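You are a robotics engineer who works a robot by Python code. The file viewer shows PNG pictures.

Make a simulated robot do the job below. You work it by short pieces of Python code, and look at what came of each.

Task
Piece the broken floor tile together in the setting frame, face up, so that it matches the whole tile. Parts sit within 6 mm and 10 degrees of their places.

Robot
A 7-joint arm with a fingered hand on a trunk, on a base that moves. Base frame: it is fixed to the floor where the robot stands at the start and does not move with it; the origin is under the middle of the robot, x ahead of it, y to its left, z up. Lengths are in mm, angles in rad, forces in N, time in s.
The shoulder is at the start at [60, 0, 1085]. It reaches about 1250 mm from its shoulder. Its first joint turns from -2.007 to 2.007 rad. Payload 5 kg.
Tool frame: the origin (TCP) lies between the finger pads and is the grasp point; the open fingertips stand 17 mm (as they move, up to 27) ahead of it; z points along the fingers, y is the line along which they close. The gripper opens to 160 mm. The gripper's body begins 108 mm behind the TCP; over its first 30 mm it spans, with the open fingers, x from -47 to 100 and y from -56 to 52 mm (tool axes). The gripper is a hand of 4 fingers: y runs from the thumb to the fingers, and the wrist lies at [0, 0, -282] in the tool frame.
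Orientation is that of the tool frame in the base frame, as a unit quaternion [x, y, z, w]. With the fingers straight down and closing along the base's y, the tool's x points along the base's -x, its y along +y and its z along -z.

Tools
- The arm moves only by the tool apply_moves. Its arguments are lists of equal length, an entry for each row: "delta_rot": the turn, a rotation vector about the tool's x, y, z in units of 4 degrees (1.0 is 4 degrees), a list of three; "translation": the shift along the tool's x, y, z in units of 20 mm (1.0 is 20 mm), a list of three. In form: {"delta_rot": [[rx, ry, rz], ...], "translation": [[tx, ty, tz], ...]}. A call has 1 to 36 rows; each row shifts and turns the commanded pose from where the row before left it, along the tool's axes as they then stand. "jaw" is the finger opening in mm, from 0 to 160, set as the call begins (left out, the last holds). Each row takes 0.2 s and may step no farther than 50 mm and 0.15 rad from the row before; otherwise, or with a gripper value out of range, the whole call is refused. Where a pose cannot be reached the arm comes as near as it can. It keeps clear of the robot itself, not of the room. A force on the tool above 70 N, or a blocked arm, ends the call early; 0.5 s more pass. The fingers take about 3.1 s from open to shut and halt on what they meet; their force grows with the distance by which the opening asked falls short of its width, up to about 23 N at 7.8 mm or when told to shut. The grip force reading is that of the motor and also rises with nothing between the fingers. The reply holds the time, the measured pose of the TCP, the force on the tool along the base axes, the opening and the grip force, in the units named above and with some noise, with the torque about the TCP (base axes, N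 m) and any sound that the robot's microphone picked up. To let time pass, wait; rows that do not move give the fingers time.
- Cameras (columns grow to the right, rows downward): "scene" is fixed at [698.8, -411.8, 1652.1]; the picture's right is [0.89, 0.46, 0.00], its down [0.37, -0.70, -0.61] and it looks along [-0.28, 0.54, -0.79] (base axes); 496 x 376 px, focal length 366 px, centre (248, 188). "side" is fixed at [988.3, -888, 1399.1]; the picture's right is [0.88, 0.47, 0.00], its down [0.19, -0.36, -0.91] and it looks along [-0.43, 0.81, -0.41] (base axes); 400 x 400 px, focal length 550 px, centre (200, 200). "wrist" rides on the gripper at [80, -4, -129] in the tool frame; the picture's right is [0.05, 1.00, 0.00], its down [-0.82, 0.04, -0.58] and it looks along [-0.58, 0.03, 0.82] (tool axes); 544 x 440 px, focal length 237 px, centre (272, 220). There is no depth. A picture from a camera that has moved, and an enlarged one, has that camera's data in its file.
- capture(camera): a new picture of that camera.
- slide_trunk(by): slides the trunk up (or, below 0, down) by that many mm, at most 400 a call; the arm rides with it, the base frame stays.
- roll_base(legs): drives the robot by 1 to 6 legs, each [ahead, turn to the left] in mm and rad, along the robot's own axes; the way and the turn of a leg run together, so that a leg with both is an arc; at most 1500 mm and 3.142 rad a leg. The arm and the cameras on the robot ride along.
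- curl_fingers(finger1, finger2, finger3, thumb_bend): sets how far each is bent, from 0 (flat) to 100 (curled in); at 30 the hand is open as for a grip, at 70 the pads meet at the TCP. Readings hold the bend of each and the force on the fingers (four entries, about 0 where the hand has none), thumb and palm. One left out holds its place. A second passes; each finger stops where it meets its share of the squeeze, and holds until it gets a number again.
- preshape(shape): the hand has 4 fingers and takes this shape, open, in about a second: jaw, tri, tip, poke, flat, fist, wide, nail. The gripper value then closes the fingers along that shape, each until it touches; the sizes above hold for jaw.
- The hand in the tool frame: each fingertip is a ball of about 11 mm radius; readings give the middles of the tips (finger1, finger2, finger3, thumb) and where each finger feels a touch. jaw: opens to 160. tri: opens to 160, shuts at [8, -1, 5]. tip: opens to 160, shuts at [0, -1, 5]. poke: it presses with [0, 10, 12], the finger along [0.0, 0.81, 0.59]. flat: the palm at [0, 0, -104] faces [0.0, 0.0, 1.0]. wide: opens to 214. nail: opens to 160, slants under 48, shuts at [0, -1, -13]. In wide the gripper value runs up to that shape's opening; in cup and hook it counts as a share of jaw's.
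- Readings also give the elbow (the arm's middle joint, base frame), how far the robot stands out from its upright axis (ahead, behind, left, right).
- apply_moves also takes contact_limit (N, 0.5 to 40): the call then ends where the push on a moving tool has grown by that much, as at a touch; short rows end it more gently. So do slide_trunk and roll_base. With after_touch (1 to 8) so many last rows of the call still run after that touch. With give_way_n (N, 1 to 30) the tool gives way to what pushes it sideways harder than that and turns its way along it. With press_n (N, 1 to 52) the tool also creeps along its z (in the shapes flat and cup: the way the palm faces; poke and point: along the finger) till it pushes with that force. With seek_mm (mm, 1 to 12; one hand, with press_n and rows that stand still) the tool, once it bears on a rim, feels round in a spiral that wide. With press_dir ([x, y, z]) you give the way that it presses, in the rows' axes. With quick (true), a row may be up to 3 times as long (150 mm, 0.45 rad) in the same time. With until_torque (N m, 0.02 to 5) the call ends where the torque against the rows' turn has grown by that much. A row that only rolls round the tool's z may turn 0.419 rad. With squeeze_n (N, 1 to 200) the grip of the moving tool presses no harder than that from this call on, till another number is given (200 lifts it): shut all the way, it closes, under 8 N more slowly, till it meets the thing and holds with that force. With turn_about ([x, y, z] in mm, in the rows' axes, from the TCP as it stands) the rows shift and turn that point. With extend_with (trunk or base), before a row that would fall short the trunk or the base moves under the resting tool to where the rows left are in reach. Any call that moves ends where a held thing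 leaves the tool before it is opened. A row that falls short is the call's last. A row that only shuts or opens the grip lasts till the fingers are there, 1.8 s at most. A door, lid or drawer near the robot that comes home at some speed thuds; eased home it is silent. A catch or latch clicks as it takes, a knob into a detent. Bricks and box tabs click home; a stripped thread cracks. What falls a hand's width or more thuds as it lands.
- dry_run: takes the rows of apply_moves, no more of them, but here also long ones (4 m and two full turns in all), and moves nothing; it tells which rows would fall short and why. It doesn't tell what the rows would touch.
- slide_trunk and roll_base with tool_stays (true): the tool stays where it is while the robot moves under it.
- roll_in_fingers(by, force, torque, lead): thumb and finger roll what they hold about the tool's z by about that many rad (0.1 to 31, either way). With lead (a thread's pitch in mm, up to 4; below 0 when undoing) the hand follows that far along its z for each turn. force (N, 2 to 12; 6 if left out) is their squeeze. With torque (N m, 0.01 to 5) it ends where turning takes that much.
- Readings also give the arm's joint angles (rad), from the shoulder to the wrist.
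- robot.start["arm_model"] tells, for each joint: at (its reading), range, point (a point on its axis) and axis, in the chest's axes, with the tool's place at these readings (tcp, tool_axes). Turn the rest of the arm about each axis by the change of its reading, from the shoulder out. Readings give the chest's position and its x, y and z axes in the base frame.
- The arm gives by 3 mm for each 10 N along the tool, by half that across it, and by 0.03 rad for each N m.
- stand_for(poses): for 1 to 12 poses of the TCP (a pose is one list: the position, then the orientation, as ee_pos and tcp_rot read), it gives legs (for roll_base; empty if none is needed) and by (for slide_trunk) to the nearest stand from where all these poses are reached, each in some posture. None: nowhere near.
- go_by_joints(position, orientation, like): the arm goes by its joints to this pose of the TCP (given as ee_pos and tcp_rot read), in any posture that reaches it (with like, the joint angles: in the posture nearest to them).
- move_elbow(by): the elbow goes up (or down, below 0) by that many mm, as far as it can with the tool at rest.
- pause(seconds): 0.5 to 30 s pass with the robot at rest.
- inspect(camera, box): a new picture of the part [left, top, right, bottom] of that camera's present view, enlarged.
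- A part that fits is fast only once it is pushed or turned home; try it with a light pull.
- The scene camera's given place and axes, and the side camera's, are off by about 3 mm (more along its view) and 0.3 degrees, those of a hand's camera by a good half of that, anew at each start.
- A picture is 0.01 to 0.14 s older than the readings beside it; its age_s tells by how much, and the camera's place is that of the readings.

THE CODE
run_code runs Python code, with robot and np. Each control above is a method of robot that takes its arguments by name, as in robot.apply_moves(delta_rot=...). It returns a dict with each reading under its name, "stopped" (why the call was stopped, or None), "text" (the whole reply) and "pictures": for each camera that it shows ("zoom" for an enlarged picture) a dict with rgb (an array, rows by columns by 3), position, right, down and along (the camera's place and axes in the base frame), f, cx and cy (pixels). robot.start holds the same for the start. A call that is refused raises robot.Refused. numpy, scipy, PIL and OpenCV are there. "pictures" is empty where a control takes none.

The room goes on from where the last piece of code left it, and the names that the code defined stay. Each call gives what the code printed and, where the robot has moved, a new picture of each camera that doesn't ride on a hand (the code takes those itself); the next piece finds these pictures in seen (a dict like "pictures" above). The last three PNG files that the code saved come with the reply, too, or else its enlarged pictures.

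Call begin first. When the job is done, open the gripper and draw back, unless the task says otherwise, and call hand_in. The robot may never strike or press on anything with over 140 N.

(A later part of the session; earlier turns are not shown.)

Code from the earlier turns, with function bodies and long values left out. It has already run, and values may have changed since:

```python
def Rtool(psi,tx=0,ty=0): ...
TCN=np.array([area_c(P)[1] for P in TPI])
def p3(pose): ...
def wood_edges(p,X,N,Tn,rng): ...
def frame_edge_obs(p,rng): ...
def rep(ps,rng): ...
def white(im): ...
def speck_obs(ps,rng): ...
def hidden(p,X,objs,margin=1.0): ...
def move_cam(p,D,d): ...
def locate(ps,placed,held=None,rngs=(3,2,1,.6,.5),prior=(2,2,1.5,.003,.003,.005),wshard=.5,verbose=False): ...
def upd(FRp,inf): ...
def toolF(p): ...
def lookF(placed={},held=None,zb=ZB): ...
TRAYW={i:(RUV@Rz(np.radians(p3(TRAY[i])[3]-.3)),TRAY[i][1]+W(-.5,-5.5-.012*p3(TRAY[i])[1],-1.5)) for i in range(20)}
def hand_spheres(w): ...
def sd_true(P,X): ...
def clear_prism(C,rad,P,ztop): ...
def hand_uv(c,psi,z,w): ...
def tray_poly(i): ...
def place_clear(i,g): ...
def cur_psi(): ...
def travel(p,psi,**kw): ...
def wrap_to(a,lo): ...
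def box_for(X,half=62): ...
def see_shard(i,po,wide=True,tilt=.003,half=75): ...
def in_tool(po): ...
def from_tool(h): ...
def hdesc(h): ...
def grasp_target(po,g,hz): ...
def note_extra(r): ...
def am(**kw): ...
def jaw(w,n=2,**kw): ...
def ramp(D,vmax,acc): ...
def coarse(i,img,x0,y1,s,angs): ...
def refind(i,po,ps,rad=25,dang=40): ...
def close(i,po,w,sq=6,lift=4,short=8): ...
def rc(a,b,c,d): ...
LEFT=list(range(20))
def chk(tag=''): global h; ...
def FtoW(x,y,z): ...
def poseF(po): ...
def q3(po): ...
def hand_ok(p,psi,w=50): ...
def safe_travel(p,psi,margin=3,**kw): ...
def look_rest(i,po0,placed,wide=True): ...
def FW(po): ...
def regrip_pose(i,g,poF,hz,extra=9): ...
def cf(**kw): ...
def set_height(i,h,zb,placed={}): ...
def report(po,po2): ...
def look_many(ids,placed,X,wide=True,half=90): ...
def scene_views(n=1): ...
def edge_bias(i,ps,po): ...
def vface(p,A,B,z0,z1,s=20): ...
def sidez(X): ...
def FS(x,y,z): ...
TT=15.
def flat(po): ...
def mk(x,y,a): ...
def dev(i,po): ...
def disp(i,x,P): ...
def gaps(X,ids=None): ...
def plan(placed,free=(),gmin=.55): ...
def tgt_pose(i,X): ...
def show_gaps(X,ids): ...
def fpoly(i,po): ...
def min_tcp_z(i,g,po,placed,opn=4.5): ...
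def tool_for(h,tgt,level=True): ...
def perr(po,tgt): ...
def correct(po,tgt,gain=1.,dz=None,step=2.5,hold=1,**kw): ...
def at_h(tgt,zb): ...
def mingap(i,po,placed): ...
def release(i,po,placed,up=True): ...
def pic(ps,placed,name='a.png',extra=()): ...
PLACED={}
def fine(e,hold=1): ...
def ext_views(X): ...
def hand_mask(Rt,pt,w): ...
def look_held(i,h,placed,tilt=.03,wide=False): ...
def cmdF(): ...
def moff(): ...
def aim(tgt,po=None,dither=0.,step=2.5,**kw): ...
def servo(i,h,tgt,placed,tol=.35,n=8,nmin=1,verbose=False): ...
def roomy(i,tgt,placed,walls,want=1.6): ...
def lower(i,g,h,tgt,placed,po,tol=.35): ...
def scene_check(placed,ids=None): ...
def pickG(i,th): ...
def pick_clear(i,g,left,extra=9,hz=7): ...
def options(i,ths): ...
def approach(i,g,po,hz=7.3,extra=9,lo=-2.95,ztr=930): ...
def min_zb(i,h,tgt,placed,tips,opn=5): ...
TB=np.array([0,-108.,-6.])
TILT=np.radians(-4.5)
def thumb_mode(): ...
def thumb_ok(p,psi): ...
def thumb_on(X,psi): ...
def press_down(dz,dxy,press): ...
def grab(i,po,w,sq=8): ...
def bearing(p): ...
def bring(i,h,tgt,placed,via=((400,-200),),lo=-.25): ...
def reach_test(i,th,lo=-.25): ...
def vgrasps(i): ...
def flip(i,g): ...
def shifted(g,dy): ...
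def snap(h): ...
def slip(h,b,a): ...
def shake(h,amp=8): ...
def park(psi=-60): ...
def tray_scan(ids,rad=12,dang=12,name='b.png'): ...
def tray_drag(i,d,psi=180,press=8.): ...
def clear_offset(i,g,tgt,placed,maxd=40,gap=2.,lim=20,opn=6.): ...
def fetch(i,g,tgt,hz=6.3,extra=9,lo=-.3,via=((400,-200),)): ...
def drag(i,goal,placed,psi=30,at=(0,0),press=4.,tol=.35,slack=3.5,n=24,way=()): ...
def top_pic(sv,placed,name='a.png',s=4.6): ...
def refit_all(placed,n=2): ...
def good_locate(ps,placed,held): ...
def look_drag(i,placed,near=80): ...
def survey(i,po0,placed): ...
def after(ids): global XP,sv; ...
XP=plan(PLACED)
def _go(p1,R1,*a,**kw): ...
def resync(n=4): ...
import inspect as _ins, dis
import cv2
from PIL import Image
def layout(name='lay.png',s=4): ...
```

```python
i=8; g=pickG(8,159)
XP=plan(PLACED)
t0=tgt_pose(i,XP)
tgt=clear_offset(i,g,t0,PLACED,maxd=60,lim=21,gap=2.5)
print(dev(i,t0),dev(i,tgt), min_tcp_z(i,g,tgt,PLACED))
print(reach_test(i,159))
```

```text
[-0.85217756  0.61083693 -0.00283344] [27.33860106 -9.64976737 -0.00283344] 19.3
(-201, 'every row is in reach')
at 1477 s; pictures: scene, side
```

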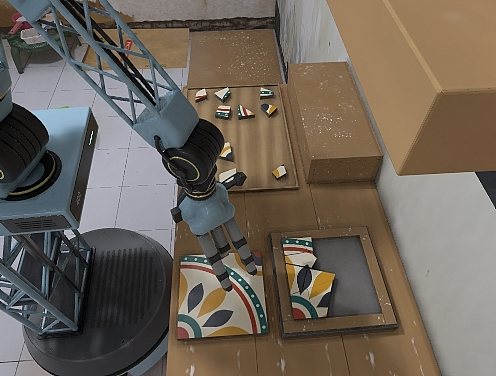

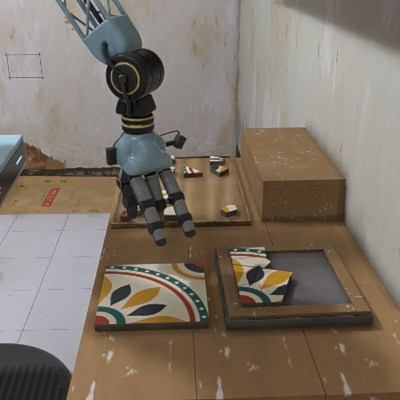

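```python
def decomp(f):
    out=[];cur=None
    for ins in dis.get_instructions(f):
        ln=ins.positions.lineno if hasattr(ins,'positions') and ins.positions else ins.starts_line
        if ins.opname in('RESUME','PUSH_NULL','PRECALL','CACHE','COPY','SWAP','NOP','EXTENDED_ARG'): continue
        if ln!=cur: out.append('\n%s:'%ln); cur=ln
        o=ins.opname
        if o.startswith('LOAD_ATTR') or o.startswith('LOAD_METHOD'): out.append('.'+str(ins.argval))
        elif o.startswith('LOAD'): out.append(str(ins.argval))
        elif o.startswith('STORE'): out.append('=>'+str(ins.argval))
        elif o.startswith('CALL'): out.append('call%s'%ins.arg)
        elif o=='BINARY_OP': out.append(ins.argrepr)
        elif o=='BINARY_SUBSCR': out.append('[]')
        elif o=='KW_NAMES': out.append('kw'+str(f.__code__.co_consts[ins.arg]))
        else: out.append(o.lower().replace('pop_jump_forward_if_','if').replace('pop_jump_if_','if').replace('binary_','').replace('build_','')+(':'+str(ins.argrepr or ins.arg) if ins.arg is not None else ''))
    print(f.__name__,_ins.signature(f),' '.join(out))
for n in ['bring','reach_test','approach','lower','drag']: decomp(globals()[n])
print(robot.start['arm_model'])
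```

```text
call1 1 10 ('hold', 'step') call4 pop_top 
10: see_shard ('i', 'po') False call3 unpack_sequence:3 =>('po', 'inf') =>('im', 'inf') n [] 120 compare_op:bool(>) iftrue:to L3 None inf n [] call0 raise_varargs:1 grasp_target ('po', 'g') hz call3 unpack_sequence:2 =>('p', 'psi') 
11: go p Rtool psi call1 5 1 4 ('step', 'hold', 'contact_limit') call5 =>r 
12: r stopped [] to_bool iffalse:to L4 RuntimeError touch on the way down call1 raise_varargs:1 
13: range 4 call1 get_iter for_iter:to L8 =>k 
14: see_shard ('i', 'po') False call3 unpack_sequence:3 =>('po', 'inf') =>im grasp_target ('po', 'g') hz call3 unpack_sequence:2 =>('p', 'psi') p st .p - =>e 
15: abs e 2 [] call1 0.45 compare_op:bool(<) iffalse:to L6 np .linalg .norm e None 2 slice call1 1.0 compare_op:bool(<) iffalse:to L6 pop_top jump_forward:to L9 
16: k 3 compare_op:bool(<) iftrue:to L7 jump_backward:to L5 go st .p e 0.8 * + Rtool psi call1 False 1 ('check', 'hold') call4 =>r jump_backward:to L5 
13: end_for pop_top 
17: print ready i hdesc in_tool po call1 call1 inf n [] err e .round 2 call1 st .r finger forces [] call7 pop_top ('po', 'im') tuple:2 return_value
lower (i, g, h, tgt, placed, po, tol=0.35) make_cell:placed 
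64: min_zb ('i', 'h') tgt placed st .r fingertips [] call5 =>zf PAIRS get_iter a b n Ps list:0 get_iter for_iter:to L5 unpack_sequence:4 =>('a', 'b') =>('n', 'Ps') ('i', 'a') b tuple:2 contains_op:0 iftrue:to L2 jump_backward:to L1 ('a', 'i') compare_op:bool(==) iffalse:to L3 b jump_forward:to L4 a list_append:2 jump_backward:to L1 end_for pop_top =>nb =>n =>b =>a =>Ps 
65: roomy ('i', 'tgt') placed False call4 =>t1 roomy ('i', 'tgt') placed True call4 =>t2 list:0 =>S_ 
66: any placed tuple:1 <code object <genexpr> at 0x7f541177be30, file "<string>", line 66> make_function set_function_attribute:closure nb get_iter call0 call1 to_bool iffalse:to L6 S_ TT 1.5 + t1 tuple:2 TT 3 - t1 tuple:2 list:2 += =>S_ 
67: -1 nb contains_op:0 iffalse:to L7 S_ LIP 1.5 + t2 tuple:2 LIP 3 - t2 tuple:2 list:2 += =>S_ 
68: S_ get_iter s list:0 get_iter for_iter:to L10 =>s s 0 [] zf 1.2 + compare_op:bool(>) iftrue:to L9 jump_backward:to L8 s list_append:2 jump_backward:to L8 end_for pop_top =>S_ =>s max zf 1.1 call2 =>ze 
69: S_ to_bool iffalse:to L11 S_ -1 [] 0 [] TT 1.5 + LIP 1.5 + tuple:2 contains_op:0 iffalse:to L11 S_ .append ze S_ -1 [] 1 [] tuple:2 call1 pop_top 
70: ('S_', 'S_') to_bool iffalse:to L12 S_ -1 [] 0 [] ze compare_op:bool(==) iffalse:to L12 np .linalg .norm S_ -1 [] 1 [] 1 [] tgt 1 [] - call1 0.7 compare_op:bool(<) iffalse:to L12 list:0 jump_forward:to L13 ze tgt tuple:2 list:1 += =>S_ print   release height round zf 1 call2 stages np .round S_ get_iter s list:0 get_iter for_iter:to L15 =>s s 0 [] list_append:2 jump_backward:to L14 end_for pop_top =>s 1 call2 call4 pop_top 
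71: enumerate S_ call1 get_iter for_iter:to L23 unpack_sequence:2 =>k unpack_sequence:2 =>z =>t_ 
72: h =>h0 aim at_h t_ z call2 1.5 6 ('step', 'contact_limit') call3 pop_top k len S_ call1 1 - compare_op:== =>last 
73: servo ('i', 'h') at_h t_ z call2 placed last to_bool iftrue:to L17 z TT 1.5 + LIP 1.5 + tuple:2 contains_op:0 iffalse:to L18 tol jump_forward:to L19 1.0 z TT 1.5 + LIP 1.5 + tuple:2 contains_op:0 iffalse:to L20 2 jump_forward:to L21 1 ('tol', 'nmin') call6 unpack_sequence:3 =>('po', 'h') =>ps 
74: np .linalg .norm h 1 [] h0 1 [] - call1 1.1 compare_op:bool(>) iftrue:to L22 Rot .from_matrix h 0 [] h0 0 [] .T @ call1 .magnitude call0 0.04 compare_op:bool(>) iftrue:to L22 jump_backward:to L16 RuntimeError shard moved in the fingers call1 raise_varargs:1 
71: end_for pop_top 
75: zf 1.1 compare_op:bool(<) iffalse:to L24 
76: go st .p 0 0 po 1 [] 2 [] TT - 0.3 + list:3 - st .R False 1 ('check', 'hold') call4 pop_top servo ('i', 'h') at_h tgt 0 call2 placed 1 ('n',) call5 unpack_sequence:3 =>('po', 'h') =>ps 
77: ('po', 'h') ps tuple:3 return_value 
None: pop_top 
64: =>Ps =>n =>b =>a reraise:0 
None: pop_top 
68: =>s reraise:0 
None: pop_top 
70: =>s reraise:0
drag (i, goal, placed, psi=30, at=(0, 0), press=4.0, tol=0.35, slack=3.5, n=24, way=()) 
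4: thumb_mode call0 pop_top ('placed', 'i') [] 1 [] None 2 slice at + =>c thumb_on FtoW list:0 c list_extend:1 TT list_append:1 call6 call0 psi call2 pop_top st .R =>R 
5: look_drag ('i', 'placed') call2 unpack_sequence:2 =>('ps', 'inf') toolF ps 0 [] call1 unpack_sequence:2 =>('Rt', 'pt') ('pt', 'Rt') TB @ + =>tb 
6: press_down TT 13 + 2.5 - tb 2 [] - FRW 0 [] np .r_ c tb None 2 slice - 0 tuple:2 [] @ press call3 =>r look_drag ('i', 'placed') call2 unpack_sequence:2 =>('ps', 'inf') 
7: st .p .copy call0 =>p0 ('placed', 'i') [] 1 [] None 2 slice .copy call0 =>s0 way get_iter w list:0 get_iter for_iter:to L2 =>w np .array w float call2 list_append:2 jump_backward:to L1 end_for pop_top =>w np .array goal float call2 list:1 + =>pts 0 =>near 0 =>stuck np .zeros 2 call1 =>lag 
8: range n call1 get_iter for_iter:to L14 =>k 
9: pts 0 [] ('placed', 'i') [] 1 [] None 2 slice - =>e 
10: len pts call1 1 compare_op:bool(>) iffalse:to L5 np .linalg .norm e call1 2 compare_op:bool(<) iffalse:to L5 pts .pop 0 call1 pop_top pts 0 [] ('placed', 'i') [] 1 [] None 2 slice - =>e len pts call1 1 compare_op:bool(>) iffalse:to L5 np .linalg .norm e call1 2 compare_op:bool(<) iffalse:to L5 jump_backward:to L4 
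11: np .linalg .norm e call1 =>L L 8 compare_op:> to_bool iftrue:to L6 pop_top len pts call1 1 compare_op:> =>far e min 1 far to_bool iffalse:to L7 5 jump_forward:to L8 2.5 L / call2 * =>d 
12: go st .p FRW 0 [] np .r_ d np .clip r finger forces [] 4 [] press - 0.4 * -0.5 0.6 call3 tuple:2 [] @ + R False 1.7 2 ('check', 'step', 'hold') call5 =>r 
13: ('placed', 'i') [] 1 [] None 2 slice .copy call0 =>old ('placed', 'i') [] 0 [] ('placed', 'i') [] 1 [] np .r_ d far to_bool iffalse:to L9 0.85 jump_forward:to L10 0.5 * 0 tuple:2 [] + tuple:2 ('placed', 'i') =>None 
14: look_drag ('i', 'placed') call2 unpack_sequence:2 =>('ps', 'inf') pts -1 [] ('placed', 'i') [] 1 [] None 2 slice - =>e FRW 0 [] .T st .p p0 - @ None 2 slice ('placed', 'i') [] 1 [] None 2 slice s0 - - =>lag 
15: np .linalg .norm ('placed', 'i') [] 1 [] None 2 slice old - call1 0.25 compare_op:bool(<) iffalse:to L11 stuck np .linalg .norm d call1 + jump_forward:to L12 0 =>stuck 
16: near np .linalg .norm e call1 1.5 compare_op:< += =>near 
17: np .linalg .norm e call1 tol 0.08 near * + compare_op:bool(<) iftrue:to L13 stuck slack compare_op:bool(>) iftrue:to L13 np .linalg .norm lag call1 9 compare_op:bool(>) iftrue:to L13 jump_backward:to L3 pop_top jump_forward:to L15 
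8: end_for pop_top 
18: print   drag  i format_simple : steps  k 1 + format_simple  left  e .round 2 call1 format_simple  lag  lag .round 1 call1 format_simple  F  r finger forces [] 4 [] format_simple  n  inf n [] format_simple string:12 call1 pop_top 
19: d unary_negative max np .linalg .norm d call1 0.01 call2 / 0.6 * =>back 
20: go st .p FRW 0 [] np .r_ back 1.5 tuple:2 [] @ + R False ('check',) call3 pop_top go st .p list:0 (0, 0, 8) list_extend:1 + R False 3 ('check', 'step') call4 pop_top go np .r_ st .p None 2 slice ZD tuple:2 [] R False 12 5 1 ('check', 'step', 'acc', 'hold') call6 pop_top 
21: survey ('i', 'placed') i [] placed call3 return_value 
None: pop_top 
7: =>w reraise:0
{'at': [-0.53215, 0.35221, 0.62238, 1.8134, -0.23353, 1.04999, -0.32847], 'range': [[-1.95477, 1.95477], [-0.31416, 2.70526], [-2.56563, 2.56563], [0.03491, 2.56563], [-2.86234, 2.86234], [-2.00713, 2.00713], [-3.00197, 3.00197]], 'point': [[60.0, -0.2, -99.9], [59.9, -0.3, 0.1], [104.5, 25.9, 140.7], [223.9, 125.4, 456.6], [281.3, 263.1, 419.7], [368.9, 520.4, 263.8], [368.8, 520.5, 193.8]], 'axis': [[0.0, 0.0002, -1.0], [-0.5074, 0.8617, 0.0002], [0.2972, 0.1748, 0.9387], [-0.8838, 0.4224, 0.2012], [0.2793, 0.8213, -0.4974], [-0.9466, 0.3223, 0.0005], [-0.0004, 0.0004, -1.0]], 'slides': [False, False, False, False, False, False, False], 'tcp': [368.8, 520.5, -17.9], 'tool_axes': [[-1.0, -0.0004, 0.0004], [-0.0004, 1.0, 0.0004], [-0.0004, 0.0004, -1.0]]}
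at 1477 s; pictures: none, as the robot has not moved
```

```python
for n in ['bring','reach_test','bearing','approach']: decomp(globals()[n])
```

```text
bring (i, h, tgt, placed, via=((400, -200),), lo=-0.25) 
3: tool_for h at_h tgt TT 8 + call2 False call3 unpack_sequence:2 =>('p', 'R') wrap_to np .arctan2 R None None slice:2 1 tuple:2 [] EV @ R None None slice:2 1 tuple:2 [] EU @ call2 bearing p call1 np .pi - lo + call2 =>psi 
4: go np .r_ st .p None 2 slice ZT tuple:2 [] st .R 6 2 False ('step', 'acc', 'check') call5 pop_top 
5: see_shard i from_tool h call1 False 0.1 call4 unpack_sequence:3 =>('po', 'inf') =>im in_tool po call1 =>('h', 'h') st =>h 
6: via get_iter for_iter:to L4 =>v 
7: W v 0 [] v 1 [] ZT call3 =>X bearing X call1 =>b len v call1 2 compare_op:bool(>) iffalse:to L2 cur_psi call0 jump_forward:to L3 np .clip ('psi', 'b') 2.6 - b 2.6 + call3 =>a 
8: safe_travel ('X', 'a') tuple:2 map:0 GENTLE dict_merge:1 call1 pop_top jump_backward:to L1 
6: end_for pop_top 
9: safe_travel np .r_ p None 2 slice ZT tuple:2 [] psi tuple:2 map:0 GENTLE dict_merge:1 call1 pop_top 
10: see_shard i from_tool h call1 True 0.1 call4 unpack_sequence:3 =>('po', 'inf') =>im in_tool po call1 =>('h', 'h') st =>h at_h roomy ('i', 'tgt') placed False call4 TT 4 + call2 =>t1 
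11: tool_for h t1 call2 unpack_sequence:2 =>('p', 'R') go p list:0 (0, 0, 1) list_extend:1 + R 4 2 1 False ('step', 'acc', 'hold', 'check') call6 pop_top list:0 st =>off 
12: servo ('i', 'h') t1 placed 0.6 5 3 ('tol', 'n', 'nmin') call7 return_value
reach_test (i, th, lo=-0.25) 
15: FtoW list:0 TCN i [] list_extend:1 28 list_append:1 call6 call0 =>p wrap_to np .radians th call1 bearing p call1 np .pi - lo + call2 =>psi cur_psi call0 =>a0 list:0 =>dr list:0 =>tr st .p =>P0 st .R =>R0 
16: (0.33, 0.67, 1) get_iter for_iter:to L2 =>f 
17: st .p p st .p - f * + =>P1 Rtool ('a0', 'psi') a0 - f * + call1 =>R1 rows_to ('P0', 'R0') ('P1', 'R1') call4 unpack_sequence:2 =>('a', 'b') ('dr', 'a') += =>('dr', 'tr') b += =>('tr', 'P1') R1 =>('R0', 'P0') jump_backward:to L1 
16: end_for pop_top 
18: round np .degrees psi call1 call1 robot .dry_run dr None 36 slice tr None 36 slice ('delta_rot', 'translation') call2 text [] .split 
 call1 0 [] None 90 slice tuple:2 return_value
bearing (p) 
3: UV p call1 SH - =>d np .arctan2 d 1 [] d 0 [] call2 return_value
approach (i, g, po, hz=7.3, extra=9, lo=0.0, ztr=930) 
3: grasp_target ('po', 'g') hz call3 unpack_sequence:2 =>('p', 'psi') wrap_to psi bearing p call1 np .pi - lo + call2 =>psi 
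4: st .p 2 [] ztr 1 - compare_op:bool(<) iffalse:to L1 go np .r_ st .p None 2 slice ztr tuple:2 [] Rtool cur_psi call0 call1 25 8 ('step', 'acc') call4 pop_top 
5: safe_travel np .r_ p None 2 slice ztr tuple:2 [] psi float g w [] extra + call1 35 10 ('jaw', 'step', 'acc') call5 pop_top 
6: hand_ok ('p', 'psi') g w [] extra + call3 3 compare_op:bool(>) iftrue:to L2 None raise_varargs:1 
7: go p list:0 (0, 0, 38) list_extend:1 + Rtool psi call1 2 25 8 ('hold', 'step', 'acc') call5 pop_top 
8: refind ('i', 'po') wshot box_for po 1 [] 95 call2 list:1 False ('full',) call2 14 15 ('rad', 'dang') call5 =>po 
9: grasp_target ('po', 'g') hz call3 unpack_sequence:2 =>('p', 'psi') go p list:0 (0, 0, 15) list_extend:1 + Rtool psi call1 1 10 ('hold', 'step') call4 pop_top 
10: see_shard ('i', 'po') False call3 unpack_sequence:3 =>('po', 'inf') =>('im', 'inf') n [] 120 compare_op:bool(>) iftrue:to L3 None inf n [] call0 raise_varargs:1 grasp_target ('po', 'g') hz call3 unpack_sequence:2 =>('p', 'psi') 
11: go p Rtool psi call1 5 1 4 ('step', 'hold', 'contact_limit') call5 =>r 
12: r stopped [] to_bool iffalse:to L4 RuntimeError touch on the way down call1 raise_varargs:1 
13: range 4 call1 get_iter for_iter:to L8 =>k 
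14: see_shard ('i', 'po') False call3 unpack_sequence:3 =>('po', 'inf') =>im grasp_target ('po', 'g') hz call3 unpack_sequence:2 =>('p', 'psi') p st .p - =>e 
15: abs e 2 [] call1 0.45 compare_op:bool(<) iffalse:to L6 np .linalg .norm e None 2 slice call1 1.0 compare_op:bool(<) iffalse:to L6 pop_top jump_forward:to L9 
16: k 3 compare_op:bool(<) iftrue:to L7 jump_backward:to L5 go st .p e 0.8 * + Rtool psi call1 False 1 ('check', 'hold') call4 =>r jump_backward:to L5 
13: end_for pop_top 
17: print ready i hdesc in_tool po call1 call1 inf n [] err e .round 2 call1 st .r finger forces [] call7 pop_top ('po', 'im') tuple:2 return_value
at 1477 s; pictures: none, as the robot has not moved
```

```python
i=8; g=pickG(8,339)
tgt=clear_offset(i,g,t0,PLACED,maxd=60,lim=21,gap=2.5)
print(dev(i,tgt), min_tcp_z(i,g,tgt,PLACED), reach_test(i,339))
po,h,ps=fetch(i,g,tgt,hz=6.0,extra=9)
```

```text
[27.33860106 -9.64976737 -0.00283344] 19.3 (-21, 'every row is in reach')
refind 8 0.78 [0.1 1.7 3.5 0.1] 330
ready 8 at [3.88 1.36 6.03] tilt(x,y) [-0.2 -0. ] yaw 111.08 326 err [ 0.75 -0.63 -0.02] [0.0, 0.0, 0.1, 0.1, 0.0, 0.1]
 held at [3.93 3.9  5.13] tilt(x,y) [ 0.45 -2.71] yaw 111.10 [0.1, 4.3, 0.0, 0.1, 4.3, 0.0] [8.0, 63.0, 16.0, 64.0] 64.9
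 lifted at [3.97 3.97 5.23] tilt(x,y) [-0.9 -3.2] yaw 111.10 288 [0.0, 4.3, 0.0, 0.1, 4.3, 0.1]
 slip in shake 0.02 [0.0, 4.2, 0.1, 0.0, 4.3, 0.1]
  zb 18.6 err [ 0.45 -0.23] rot [ 0.16 -0.15 -0.1 ] tries 2 gap 9.00 | at [4.32 3.98 5.13] tilt(x,y) [-1.09 -3.66] yaw 111.06 n 313 ext [234, 238] dz 0.26 (119, 16, 758)
at 1516 s; pictures: scene, side, 3952_zoom.png, 3953_zoom.png, 3954_zoom.png
```

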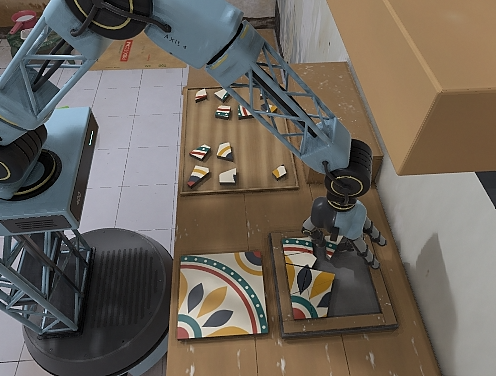

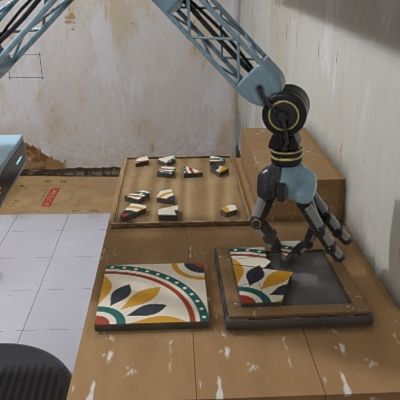

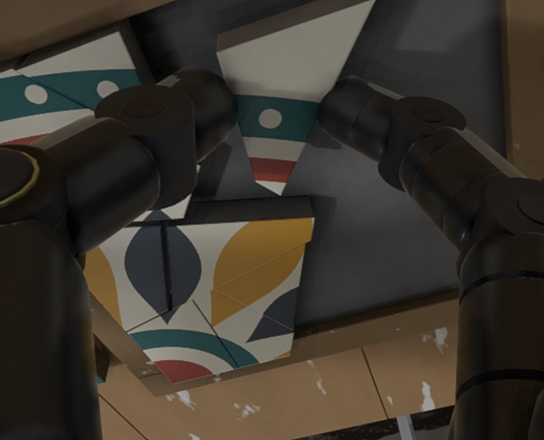

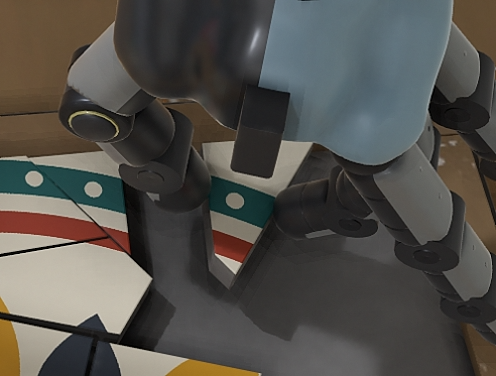

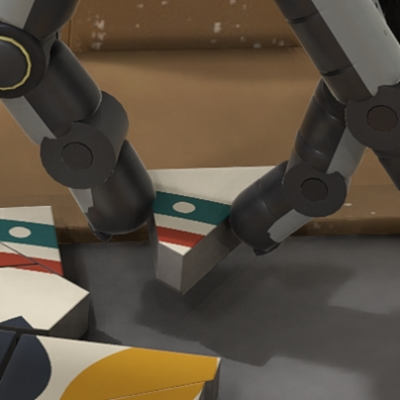

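```python
po,h,ps=lower(i,g,h,tgt,PLACED,po,tol=1.0)
ps=release(i,po,PLACED)
print(dev(i,PLACED[i]))
```

```text
release height 2.6 stages [16.5 12.   7.5  2.6]
  zb 16.5 err [-0.02 -0.11] rot [ 0.19 -0.15 -0.21] tries 1 gap 9.00 | at [4.37 4.05 5.04] tilt(x,y) [-1.13 -3.71] yaw 111.18 n 312 ext [229, 224] dz 0.33 (118, 16, 769)
  zb 12.3 err [-0.41  0.09] rot [ 0.09 -0.07 -0.1 ] tries 1 gap 9.00 | at [4.43 3.96 4.94] tilt(x,y) [-1.02 -3.66] yaw 111.07 n 304 ext [220, 229] dz 0.39 (120, 16, 758)
  zb 7.3 err [-0.17  0.23] rot [ 0.21 -0.05 -0.09] tries 1 gap 9.00 | at [4.34 4.01 5.11] tilt(x,y) [-1.13 -3.59] yaw 111.06 n 299 ext [222, 243] dz 0.12 (121, 16, 723)
  zb 2.6 err [-0.55  0.16] rot [ 0.2  -0.03 -0.07] tries 0 gap 9.00 | at [4.38 3.99 5.07] tilt(x,y) [-1.11 -3.58] yaw 111.04 n 308 ext [222, 239] dz 0.19 (123, 15, 696)
  rests: z 15.0 tilt [-0.1 -0. ] moved [0.03 0.55 0.53] n 1033 1034 (156, 20, 830)
8 dev [27.92 -9.25] 0.43 | -1:10.2/10.6 15:19.1/19.0 10:31.9/31.1
[27.91956822 -9.25280825  0.0075651 ]
at 1526 s; pictures: scene, side, 4011_zoom.png, 4012_zoom.png, 4013_zoom.png
```

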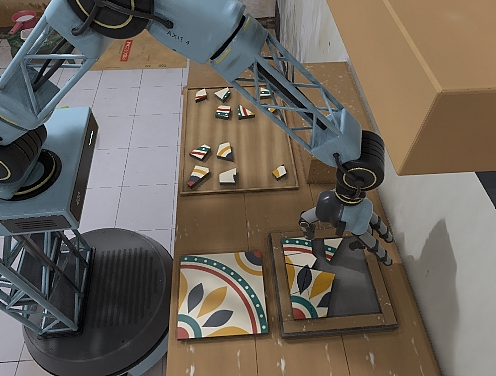

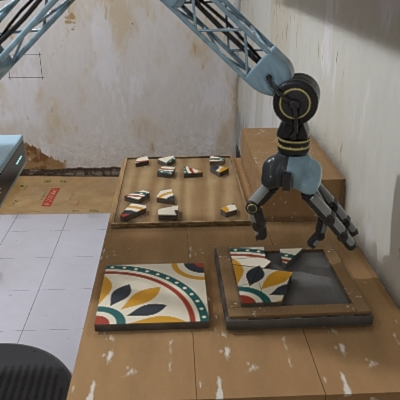

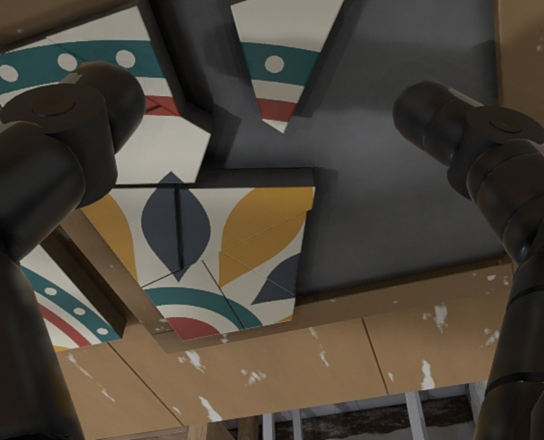

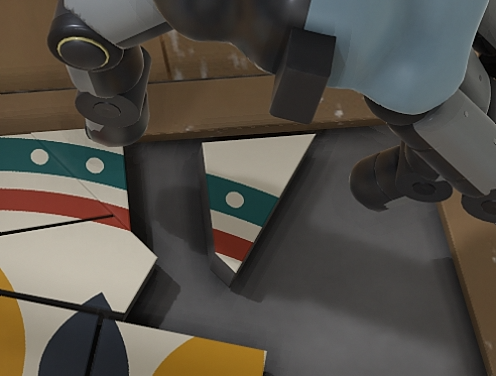

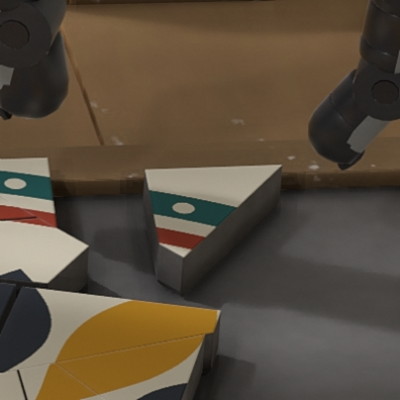

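```python
ps=drag(8,TCN[8]+[-1.4,0.8],PLACED,psi=-70,way=[TCN[8]+[7,-0.5]])
after([16,13,1])
for k in PLACED: print(k,np.round(dev(k,PLACED[k]),2))
```

```text
drag 8: steps 9 left [ 0.41 -0.18] lag [-2.5  0.1] F 3.8 n 634
  rests: z 15.1 tilt [-0.2  0.2] moved [ 0.02 -0.08  0.1 ] n 887 888 (100, 16, 1016)
8 dev [-1.79  0.91] -1.26 | -1:1.0/-0.0 15:-0.1/-0.5 10:1.9/-0.4
  refit 15 [-0.23 -0.29 -0.23] 298 0.07
  refit 10 [-1.43  0.9  -1.22] 223 0.09
16 dev [0.27 0.37] 0.02 | -1:0.9/0.9 -1:0.8/0.8 8:2.6/2.3 13:0.9/0.9 3:1.8/1.9
13 dev [0.39 0.8 ] 0.04 | -1:0.8/0.8 16:0.9/0.9 6:0.8/0.9 3:2.1/2.1 1:0.9/1.0
1 dev [0.34 1.06] 0.01 | -1:0.9/0.9 12:2.0/2.3 6:0.8/0.9 13:0.9/1.0
9 [-1.41 -1.01 -0.  ]
4 [-1.13 -0.99 -0.  ]
2 [-1.14 -1.12  0.  ]
14 [-3.27 -1.77 -0.  ]
11 [-0.7  -2.04  0.  ]
15 [-1.03  0.63  0.01]
18 [-1.05  0.6   0.01]
10 [-3.12  1.14  0.  ]
8 [-1.9   0.93 -0.02]
at 1560 s; pictures: scene, side, top.png
```

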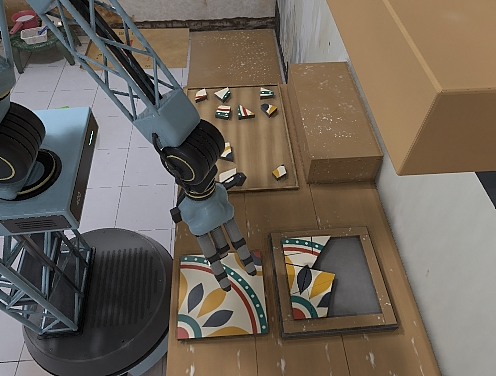

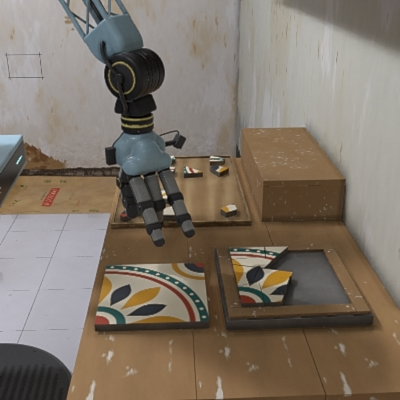

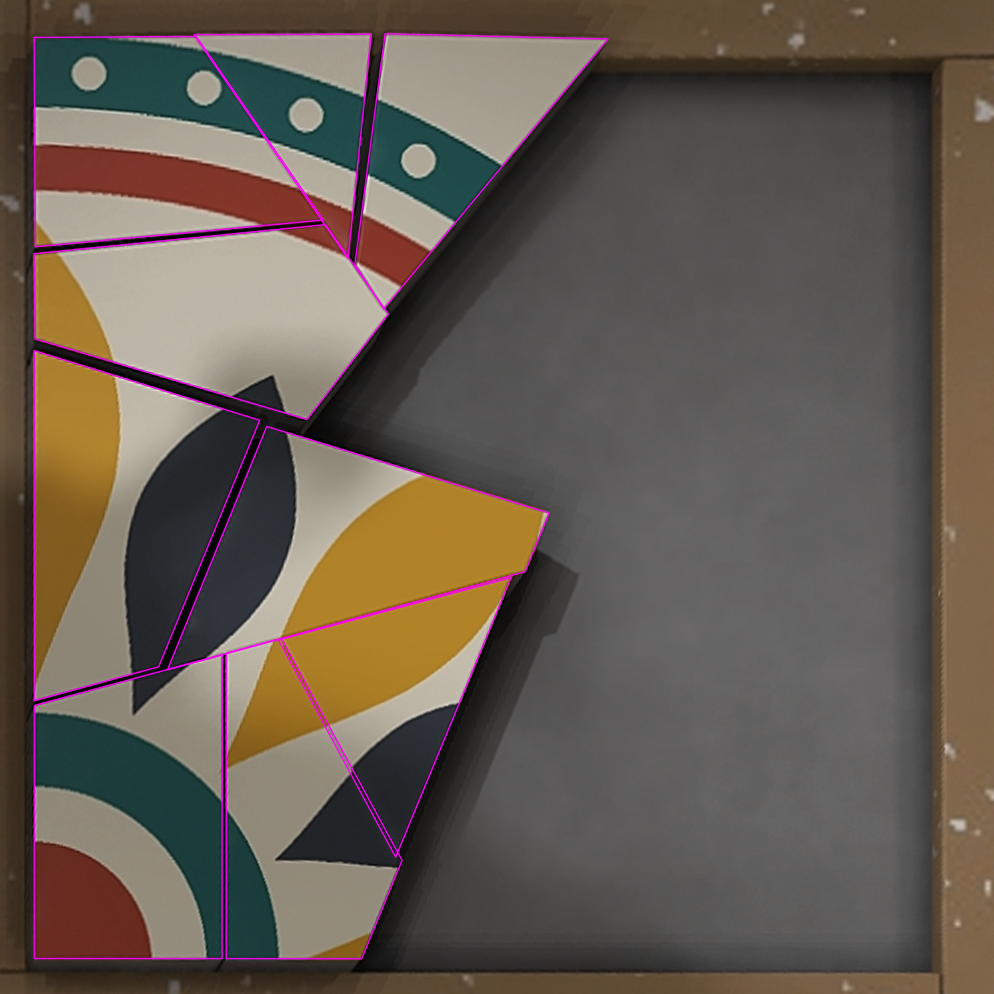

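```python
options(16,[93,99,105,111,117,273,279,285,291,297])
decomp(pick_clear); decomp(tray_drag); decomp(pickG); decomp(thumb_ok); decomp(thumb_on)
```

```text
16 th93 ang31 com0.4 w36 psi-44 [25.7, 2.4, 99.0] wall 99 tcp z 25.0
16 th99 ang21 com0.3 w35 psi-38 [22.8, 1.0, 99.0] wall 99 tcp z 25.0
16 th105 ang15 com0.3 w35 psi-32 [20.0, -0.1, 99.0] wall 99 tcp z 25.0
16 th111 ang25 com0.4 w35 psi-26 [17.2, -1.1, 99.0] wall 99 tcp z 25.0
16 th117 ang34 com0.8 w37 psi-20 [13.4, -1.5, 99.0] wall 94 tcp z 25.0
16 th273 ang30 com0.6 w36 psi136 [26.3, 5.0, 99.0] wall 32 tcp z 25.3
16 th279 ang20 com0.4 w35 psi142 [23.5, 3.8, 99.0] wall 33 tcp z 25.3
16 th285 ang17 com0.2 w35 psi148 [20.8, 2.8, 99.0] wall 35 tcp z 25.3
16 th291 ang26 com0.2 w36 psi154 [18.2, 1.9, 99.0] wall 38 tcp z 25.3
16 th297 ang35 com0.4 w37 psi160 [15.6, 1.1, 99.0] wall 42 tcp z 25.3
pick_clear (i, g, left, extra=9, hz=7) make_cell:C make_cell:rr 
90: p3 TRAYW i [] call1 =>q np .radians q 3 [] call1 =>a hand_uv q None 2 slice R2 a call1 g mid [] @ + ('a', 'g') th [] + 820.5 hz + g w [] extra + call4 unpack_sequence:2 =>C =>rad 
91: min left get_iter j list:0 get_iter for_iter:to L4 =>('j', 'j') i compare_op:bool(!=) iftrue:to L2 jump_backward:to L1 np .linalg .norm TRAYW j [] 1 [] TRAYW i [] 1 [] - call1 140 compare_op:bool(<) iftrue:to L3 jump_backward:to L1 clear_prism C None 9 slice rad None 9 slice tray_poly j call1 820.5 call4 list_append:2 jump_backward:to L1 end_for pop_top =>j 99 list:1 + call1 =>cs 
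92: rad list:0 (0, 1, 7) list_extend:1 [] list:0 (0, 0.8, 2.3) list_extend:1 + =>rr 
93: cs min C rr tuple:2 <code object <genexpr> at 0x7f5411458030, file "code66", line 93> make_function set_function_attribute:closure RIM get_iter call0 call1 min 99 clear_prism C rad BOX 905 call4 call2 tuple:3 get_iter x list:0 get_iter for_iter:to L6 =>x round float x call1 1 call2 list_append:2 jump_backward:to L5 end_for pop_top =>x return_value 
None: pop_top 
91: =>j reraise:0 
None: pop_top 
93: =>x reraise:0
tray_drag (i, d, psi=180, press=8.0) 
3: st .p 2 [] 925 compare_op:bool(<) iffalse:to L1 go np .r_ st .p None 2 slice 930 tuple:2 [] st .R False 20 8 ('check', 'step', 'acc') call5 pop_top 
4: thumb_mode call0 pop_top TRAYW i [] =>po np .radians psi call1 =>ps_ Rtool ps_ np .radians -6 call1 call2 =>('R', 'po') 1 [] list:0 (0, 0, 19.2) list_extend:1 + R TB @ - =>p thumb_ok ('p', 'ps_') call2 10 compare_op:bool(>) iftrue:to L2 None raise_varargs:1 
5: travel np .r_ p None 2 slice 930 tuple:2 [] ps_ 35 10 ('step', 'acc') call4 pop_top go p list:0 (0, 0, 25) list_extend:1 + R 20 8 2 ('step', 'acc', 'hold') call5 pop_top 
6: refind ('i', 'po') wshot box_for po 1 [] 95 call2 list:1 False ('full',) call2 12 12 ('rad', 'dang') call5 =>po np .r_ po 1 [] None 2 slice np .clip po 1 [] 2 [] 819 822.5 call3 tuple:2 [] =>X 
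7: go X list:0 (0, 0, 18.2) list_extend:1 + R TB @ - R 8 1 4 ('step', 'hold', 'contact_limit') call5 pop_top go st .p list:0 (0, 0, 5) list_extend:1 - R False 2 2 ('check', 'step', 'hold') call5 =>r 
8: range 8 call1 get_iter for_iter:to L5 =>k 
9: r finger forces [] 4 [] press 1 - compare_op:bool(>) iffalse:to L4 pop_top jump_forward:to L6 
10: go st .p list:0 (0, 0, 1.2) list_extend:1 - R False 2 ('check', 'hold') call4 =>r jump_backward:to L3 
8: end_for pop_top 
11: print  pressed r finger forces [] r .get touch call1 call3 pop_top 
12: W list:0 d list_extend:1 0 list_append:1 call6 call0 =>D int np .ceil np .linalg .norm D call1 10 / call1 call1 =>n st .p .copy call0 =>('p0', 'po') 1 [] .copy call0 =>t0 
13: range n call1 get_iter for_iter:to L9 =>k 
14: go st .p ('D', 'n') / + 0 0 np .clip r finger forces [] 4 [] press - 0.4 * -1 1 call3 list:3 + R False 3 1.5 1 ('check', 'step', 'acc', 'hold') call6 =>r 
15: r finger forces [] 4 [] 3 compare_op:bool(<) iftrue:to L8 jump_backward:to L7 print   thumb lost it k call2 pop_top pop_top jump_forward:to L10 
13: end_for pop_top 
16: po 0 [] po 1 [] D k 1 + * n / 0.92 * + tuple:2 =>po 
17: go st .p list:0 (0, 0, 14) list_extend:1 + R False 2.5 ('check', 'step') call4 pop_top go st .p list:0 (0, 0, 30) list_extend:1 + R False 12 2 ('check', 'step', 'hold') call5 pop_top 
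18: refind ('i', 'po') wshot box_for po 1 [] 95 call2 list:1 False ('full',) call2 14 25 ('rad', 'dang') call5 TRAYW i =>None return_const:None
pickG (i, th) make_cell:th 
85: min GR i [] th tuple:1 <code object <lambda> at 0x7f5411f3bd70, file "<string>", line 85> make_function set_function_attribute:closure ('key',) call2 return_value
thumb_ok (p, psi) 
9: np .array np .cos psi call1 np .sin psi call1 list:2 call1 =>y np .array y 1 [] unary_negative y 0 [] list:2 call1 =>x np .array list:0 ((0, -118, -8, 15), (0, -100, -50, 18), (30, 120, -10, 13), (-30, 120, -10, 13), (30, 100, -45, 14), (-30, 100, -45, 14), (85, 0, -129, 25)) list_extend:1 call1 =>S_ 
10: np .c_ UV p call1 S_ None None slice:2 None 1 slice:2 tuple:2 [] x * + S_ None None slice:2 1 2 slice:2 tuple:2 [] y * + p 2 [] S_ None None slice:2 2 tuple:2 [] - tuple:2 [] =>C min clear_prism ('C', 'S_') None None slice:2 3 tuple:2 [] BOX 905 call4 clear_prism ('C', 'S_') None None slice:2 3 tuple:2 [] WALL 2000 call4 call2 return_value
thumb_on (X, psi) make_cell:psi make_cell:a0 make_cell:p make_cell:z 
17: np .radians psi call1 =>psi Rtool psi TILT call2 =>('R', 'X') list:0 (0, 0, 19.2) list_extend:1 + R TB @ - =>p thumb_ok p psi call2 10 compare_op:bool(>) iftrue:to L1 None thumb_ok p psi call2 call0 raise_varargs:1 
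18: cur_psi call0 =>a0 max st .p 2 [] ZD call2 =>z min a0 p psi z tuple:4 <code object <genexpr> at 0x7f5411367870, file "<string>", line 18> make_function set_function_attribute:closure np .linspace 0 1 20 call3 get_iter call0 call1 5 compare_op:bool(>) iftrue:to L2 None raise_varargs:1 
19: travel np .r_ p None 2 slice z tuple:2 [] psi 30 10 ('step', 'acc') call4 pop_top go p list:0 (0, 0, 10) list_extend:1 + R 12 5 ('step', 'acc') call4 pop_top go p R 4 1 ('step', 'hold') call4 pop_top return_const:None
at 1560 s; pictures: none, as the robot has not moved
```

```python
i=16; g=pickG(16,285); XP=plan(PLACED); t0=tgt_pose(i,XP)
tgt=clear_offset(i,g,t0,PLACED,maxd=60,lim=20.5,gap=3)
print(dev(i,tgt), min_tcp_z(i,g,tgt,PLACED), reach_test(i,285), pick_clear(i,g,LEFT,extra=8,hz=6.5))
po,h,ps=fetch(i,g,tgt,hz=6.5,extra=8)
```

```text
[ -4.24747259 -25.23209071   0.00043422] 19.3 (-75, 'every row is in reach') [21.0, 2.8, 99.0]
refind 16 0.87 [-0.2  1.6  2.4 -0.5] 399
ready 16 at [-2.99 -1.    6.9 ] tilt(x,y) [-0.12 -0.02] yaw 164.62 406 err [ 0.71 -0.01 -0.4 ] [0.0, 0.0, 0.0, 0.0, 0.0, 0.0]
 held at [-3.13  2.65  6.56] tilt(x,y) [-0.29 -0.45] yaw 165.30 [0.1, 4.3, 0.0, 0.0, 4.2, 0.0] [11.0, 61.0, 0.0, 63.0] 63.7
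 lifted at [-3.24  2.76  6.83] tilt(x,y) [-0.12 -0.99] yaw 165.30 375 [0.0, 4.2, 0.1, 0.0, 4.0, 0.1]
 slip in shake 0.12 [0.0, 4.2, 0.0, 0.0, 4.0, 0.0]
  zb 19.6 err [0.53 0.16] rot [ 0.24 -0.05 -0.49] tries 4 gap 6.00 | at [-3.33  2.76  6.7 ] tilt(x,y) [ 0.24 -1.06] yaw 165.52 n 379 ext [242, 216] dz 0.28 (100, 11, 1078)
at 1602 s; pictures: scene, side, 4206_zoom.png, 4207_zoom.png, 4208_zoom.png
```

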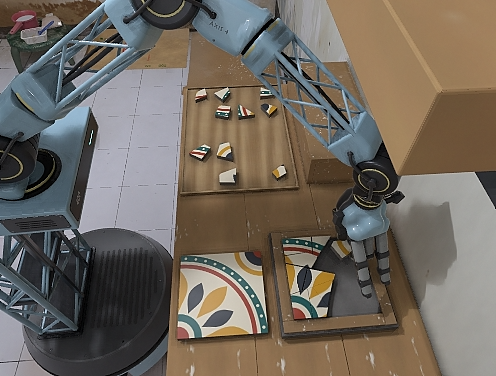

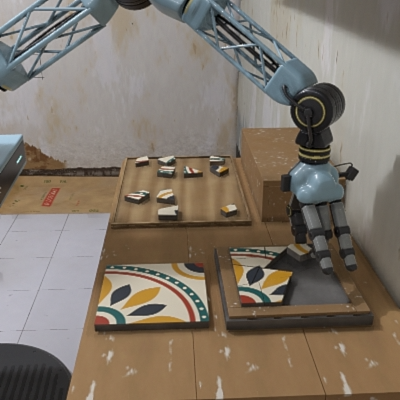

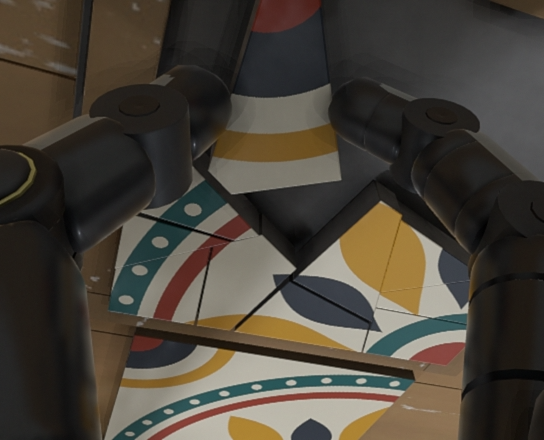

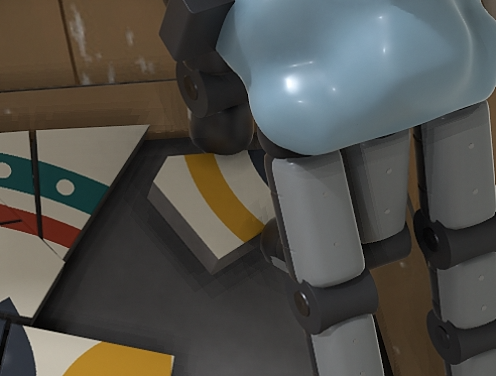

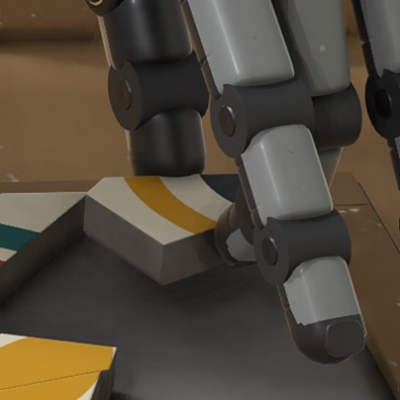

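```python
po,h,ps=lower(i,g,h,tgt,PLACED,po,tol=1.0)
ps=release(i,po,PLACED)
print(dev(i,PLACED[i]))
def tok(xy,psis=(-60,-75,-90,-105,-120,-135,-150,-180,-210,90,120)):
    out={}
    for a in psis:
        R=Rtool(np.radians(a),TILT); p=FtoW(*xy,TT)+[0,0,11]-R@TB
        out[a]=round(float(thumb_ok(p,np.radians(a))))
    return out
print(tok(PLACED[16][1][:2]),tok(TCN[16]+[1,3]))
```

```text
release height 0.0 stages [16.5 12.   7.5  3.   1.1]
  zb 16.7 err [-0.07 -0.12] rot [0.15 0.06 0.08] tries 1 gap 5.36 | at [-3.27  2.74  6.61] tilt(x,y) [ 0.36 -1.12] yaw 165.47 n 371 ext [241, 231] dz 0.31 (102, 12, 1062)
  zb 11.7 err [-0.7  -0.42] rot [0.31 0.08 0.13] tries 0 gap 4.72 | at [-3.25  2.69  6.55] tilt(x,y) [ 0.38 -0.92] yaw 165.39 n 357 ext [237, 207] dz 0.25 (99, 10, 1003)
  zb 7.3 err [0.07 0.31] rot [ 0.12 -0.04  0.03] tries 1 gap 5.52 | at [-3.38  2.76  6.77] tilt(x,y) [ 0.29 -1.11] yaw 165.51 n 354 ext [234, 231] dz -0.06 (100, 10, 966)
  zb 3.3 err [0.83 0.47] rot [0.07 0.02 0.04] tries 3 gap 6.27 | at [-3.23  2.75  6.56] tilt(x,y) [ 0.35 -1.19] yaw 165.49 n 375 ext [230, 230] dz 0.36 (97, 10, 925)
  zb 0.8 err [0.27 0.09] rot [0.1  0.03 0.05] tries 1 gap 5.71 | at [-3.28  2.72  6.62] tilt(x,y) [ 0.36 -1.17] yaw 165.47 n 380 ext [231, 233] dz 0.3 (99, 10, 897)
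  zb 0.3 err [0.05 0.04] rot [0.11 0.08 0.05] tries 0 gap 5.49 | at [-3.26  2.71  6.57] tilt(x,y) [ 0.39 -1.14] yaw 165.46 n 379 ext [232, 233] dz 0.37 (98, 10, 893)
  still touching [0.1, 0.1, 0.1, 0.1, 0.6, 0.1] [None, None, None, [7.4, -40.9, 13.7]]
  rests: z 15.0 tilt [-0.  -0.1] moved [0.01 0.16 0.04] n 960 964 (169, 22, 1338)
16 dev [ -4.29 -25.12] 0.01 | -1:5.5/5.5 -1:26.3/26.3 8:14.9/14.6
[ -4.29309051 -25.11768547   0.00022018]
{-60: -4, -75: 14, -90: 39, -105: 70, -120: 105, -135: 127, -150: 126, -180: 124, -210: 126, 90: -2, 120: 27} {-60: -9, -75: 9, -90: 34, -105: 65, -120: 100, -135: 122, -150: 121, -180: 119, -210: 116, 90: -13, 120: 7}
at 1615 s; pictures: scene, side, 4300_zoom.png, 4301_zoom.png, 4302_zoom.png
```

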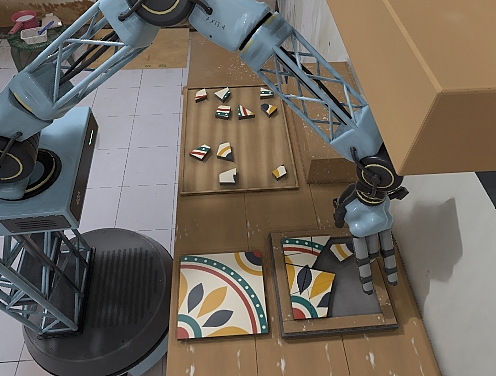

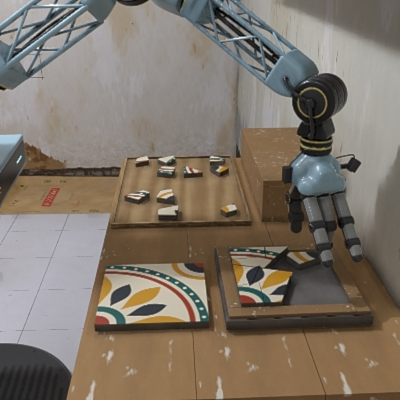

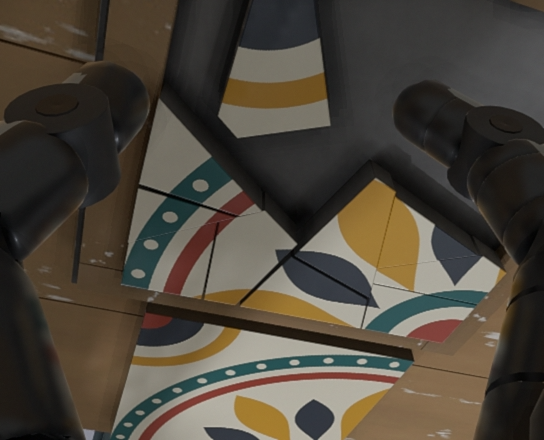

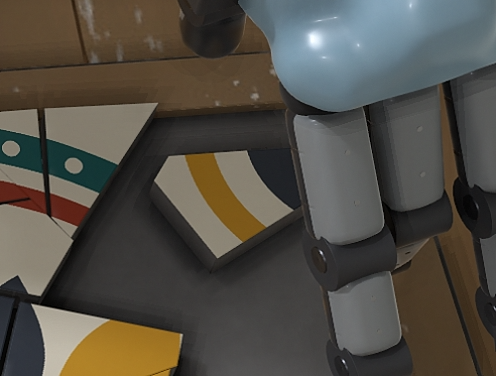

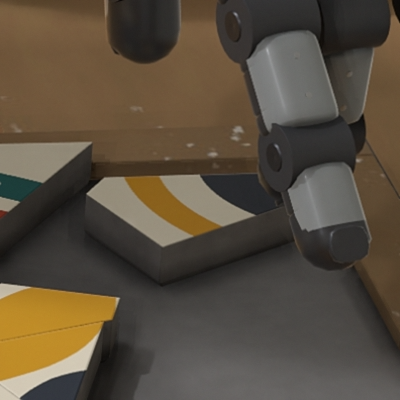

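```python
ps=drag(16,TCN[16]+[0.8,0.8],PLACED,psi=-105,way=[TCN[16]+[-1.5,-4]])
after([13,1,6])
for k in PLACED: print(k,np.round(dev(k,PLACED[k]),2))
options(13,[186,192,198]); options(1,[186,192,198,6,12,18])
```

```text
drag 16: steps 9 left [ 0.28 -0.37] lag [1.9 3.6] F 5.1 n 337
  rests: z 15.1 tilt [ 0.  -0.3] moved [-0.05 -0.11  0.02] n 513 511 (140, 22, 1197)
16 dev [0.47 1.06] 0.31 | -1:0.7/0.8 -1:-0.1/0.3 8:2.5/2.1
13 dev [0.39 1.34] 0.14 | -1:0.8/0.9 16:0.8/1.0 6:0.9/0.9 3:2.0/2.0 1:0.9/1.0
1 dev [0.33 1.58] 0.04 | -1:0.9/0.9 12:2.3/2.6 6:0.8/0.9 13:0.9/1.0
6 dev [1.43 0.02] 0.13 | 11:3.7/3.7 12:0.9/1.3 17:1.7/2.2 1:0.8/0.9 13:0.9/0.9 0:2.4/2.2 3:2.8/2.8
9 [-1.42 -1.03 -0.  ]
4 [-1.12 -0.98 -0.  ]
2 [-1.14 -1.12  0.  ]
14 [-3.23 -1.8  -0.  ]
11 [-0.69 -2.02  0.  ]
15 [-1.02  0.64  0.01]
18 [-1.05  0.6   0.01]
10 [-3.13  1.14  0.  ]
8 [-1.89  0.93 -0.02]
16 [0.51 1.03 0.  ]
13 th186 ang23 com3.6 w58 psi75 [31.0, 89.6, 99.0] wall 31 tcp z 25.3
13 th192 ang14 com0.4 w59 psi81 [25.9, 86.8, 99.0] wall 32 tcp z 25.3
13 th198 ang20 com0.2 w59 psi87 [22.9, 85.2, 99.0] wall 33 tcp z 25.3
1 th186 ang24 com0.5 w38 psi-53 [26.6, 0.8, 99.0] wall 31 tcp z 25.3
1 th192 ang14 com0.3 w38 psi-47 [27.9, 2.5, 99.0] wall 32 tcp z 25.3
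1 th198 ang21 com0.3 w38 psi-41 [24.7, 4.5, 96.8] wall 33 tcp z 25.3
1 th6 ang25 com0.3 w38 psi127 [27.3, 3.5, 99.0] wall -12 tcp z 25.0
1 th12 ang15 com0.3 w38 psi133 [28.2, 5.1, 99.0] wall -12 tcp z 25.0
1 th18 ang20 com0.4 w38 psi139 [24.2, 6.7, 99.0] wall -12 tcp z 25.0
at 1650 s; pictures: scene, side, top.png
```

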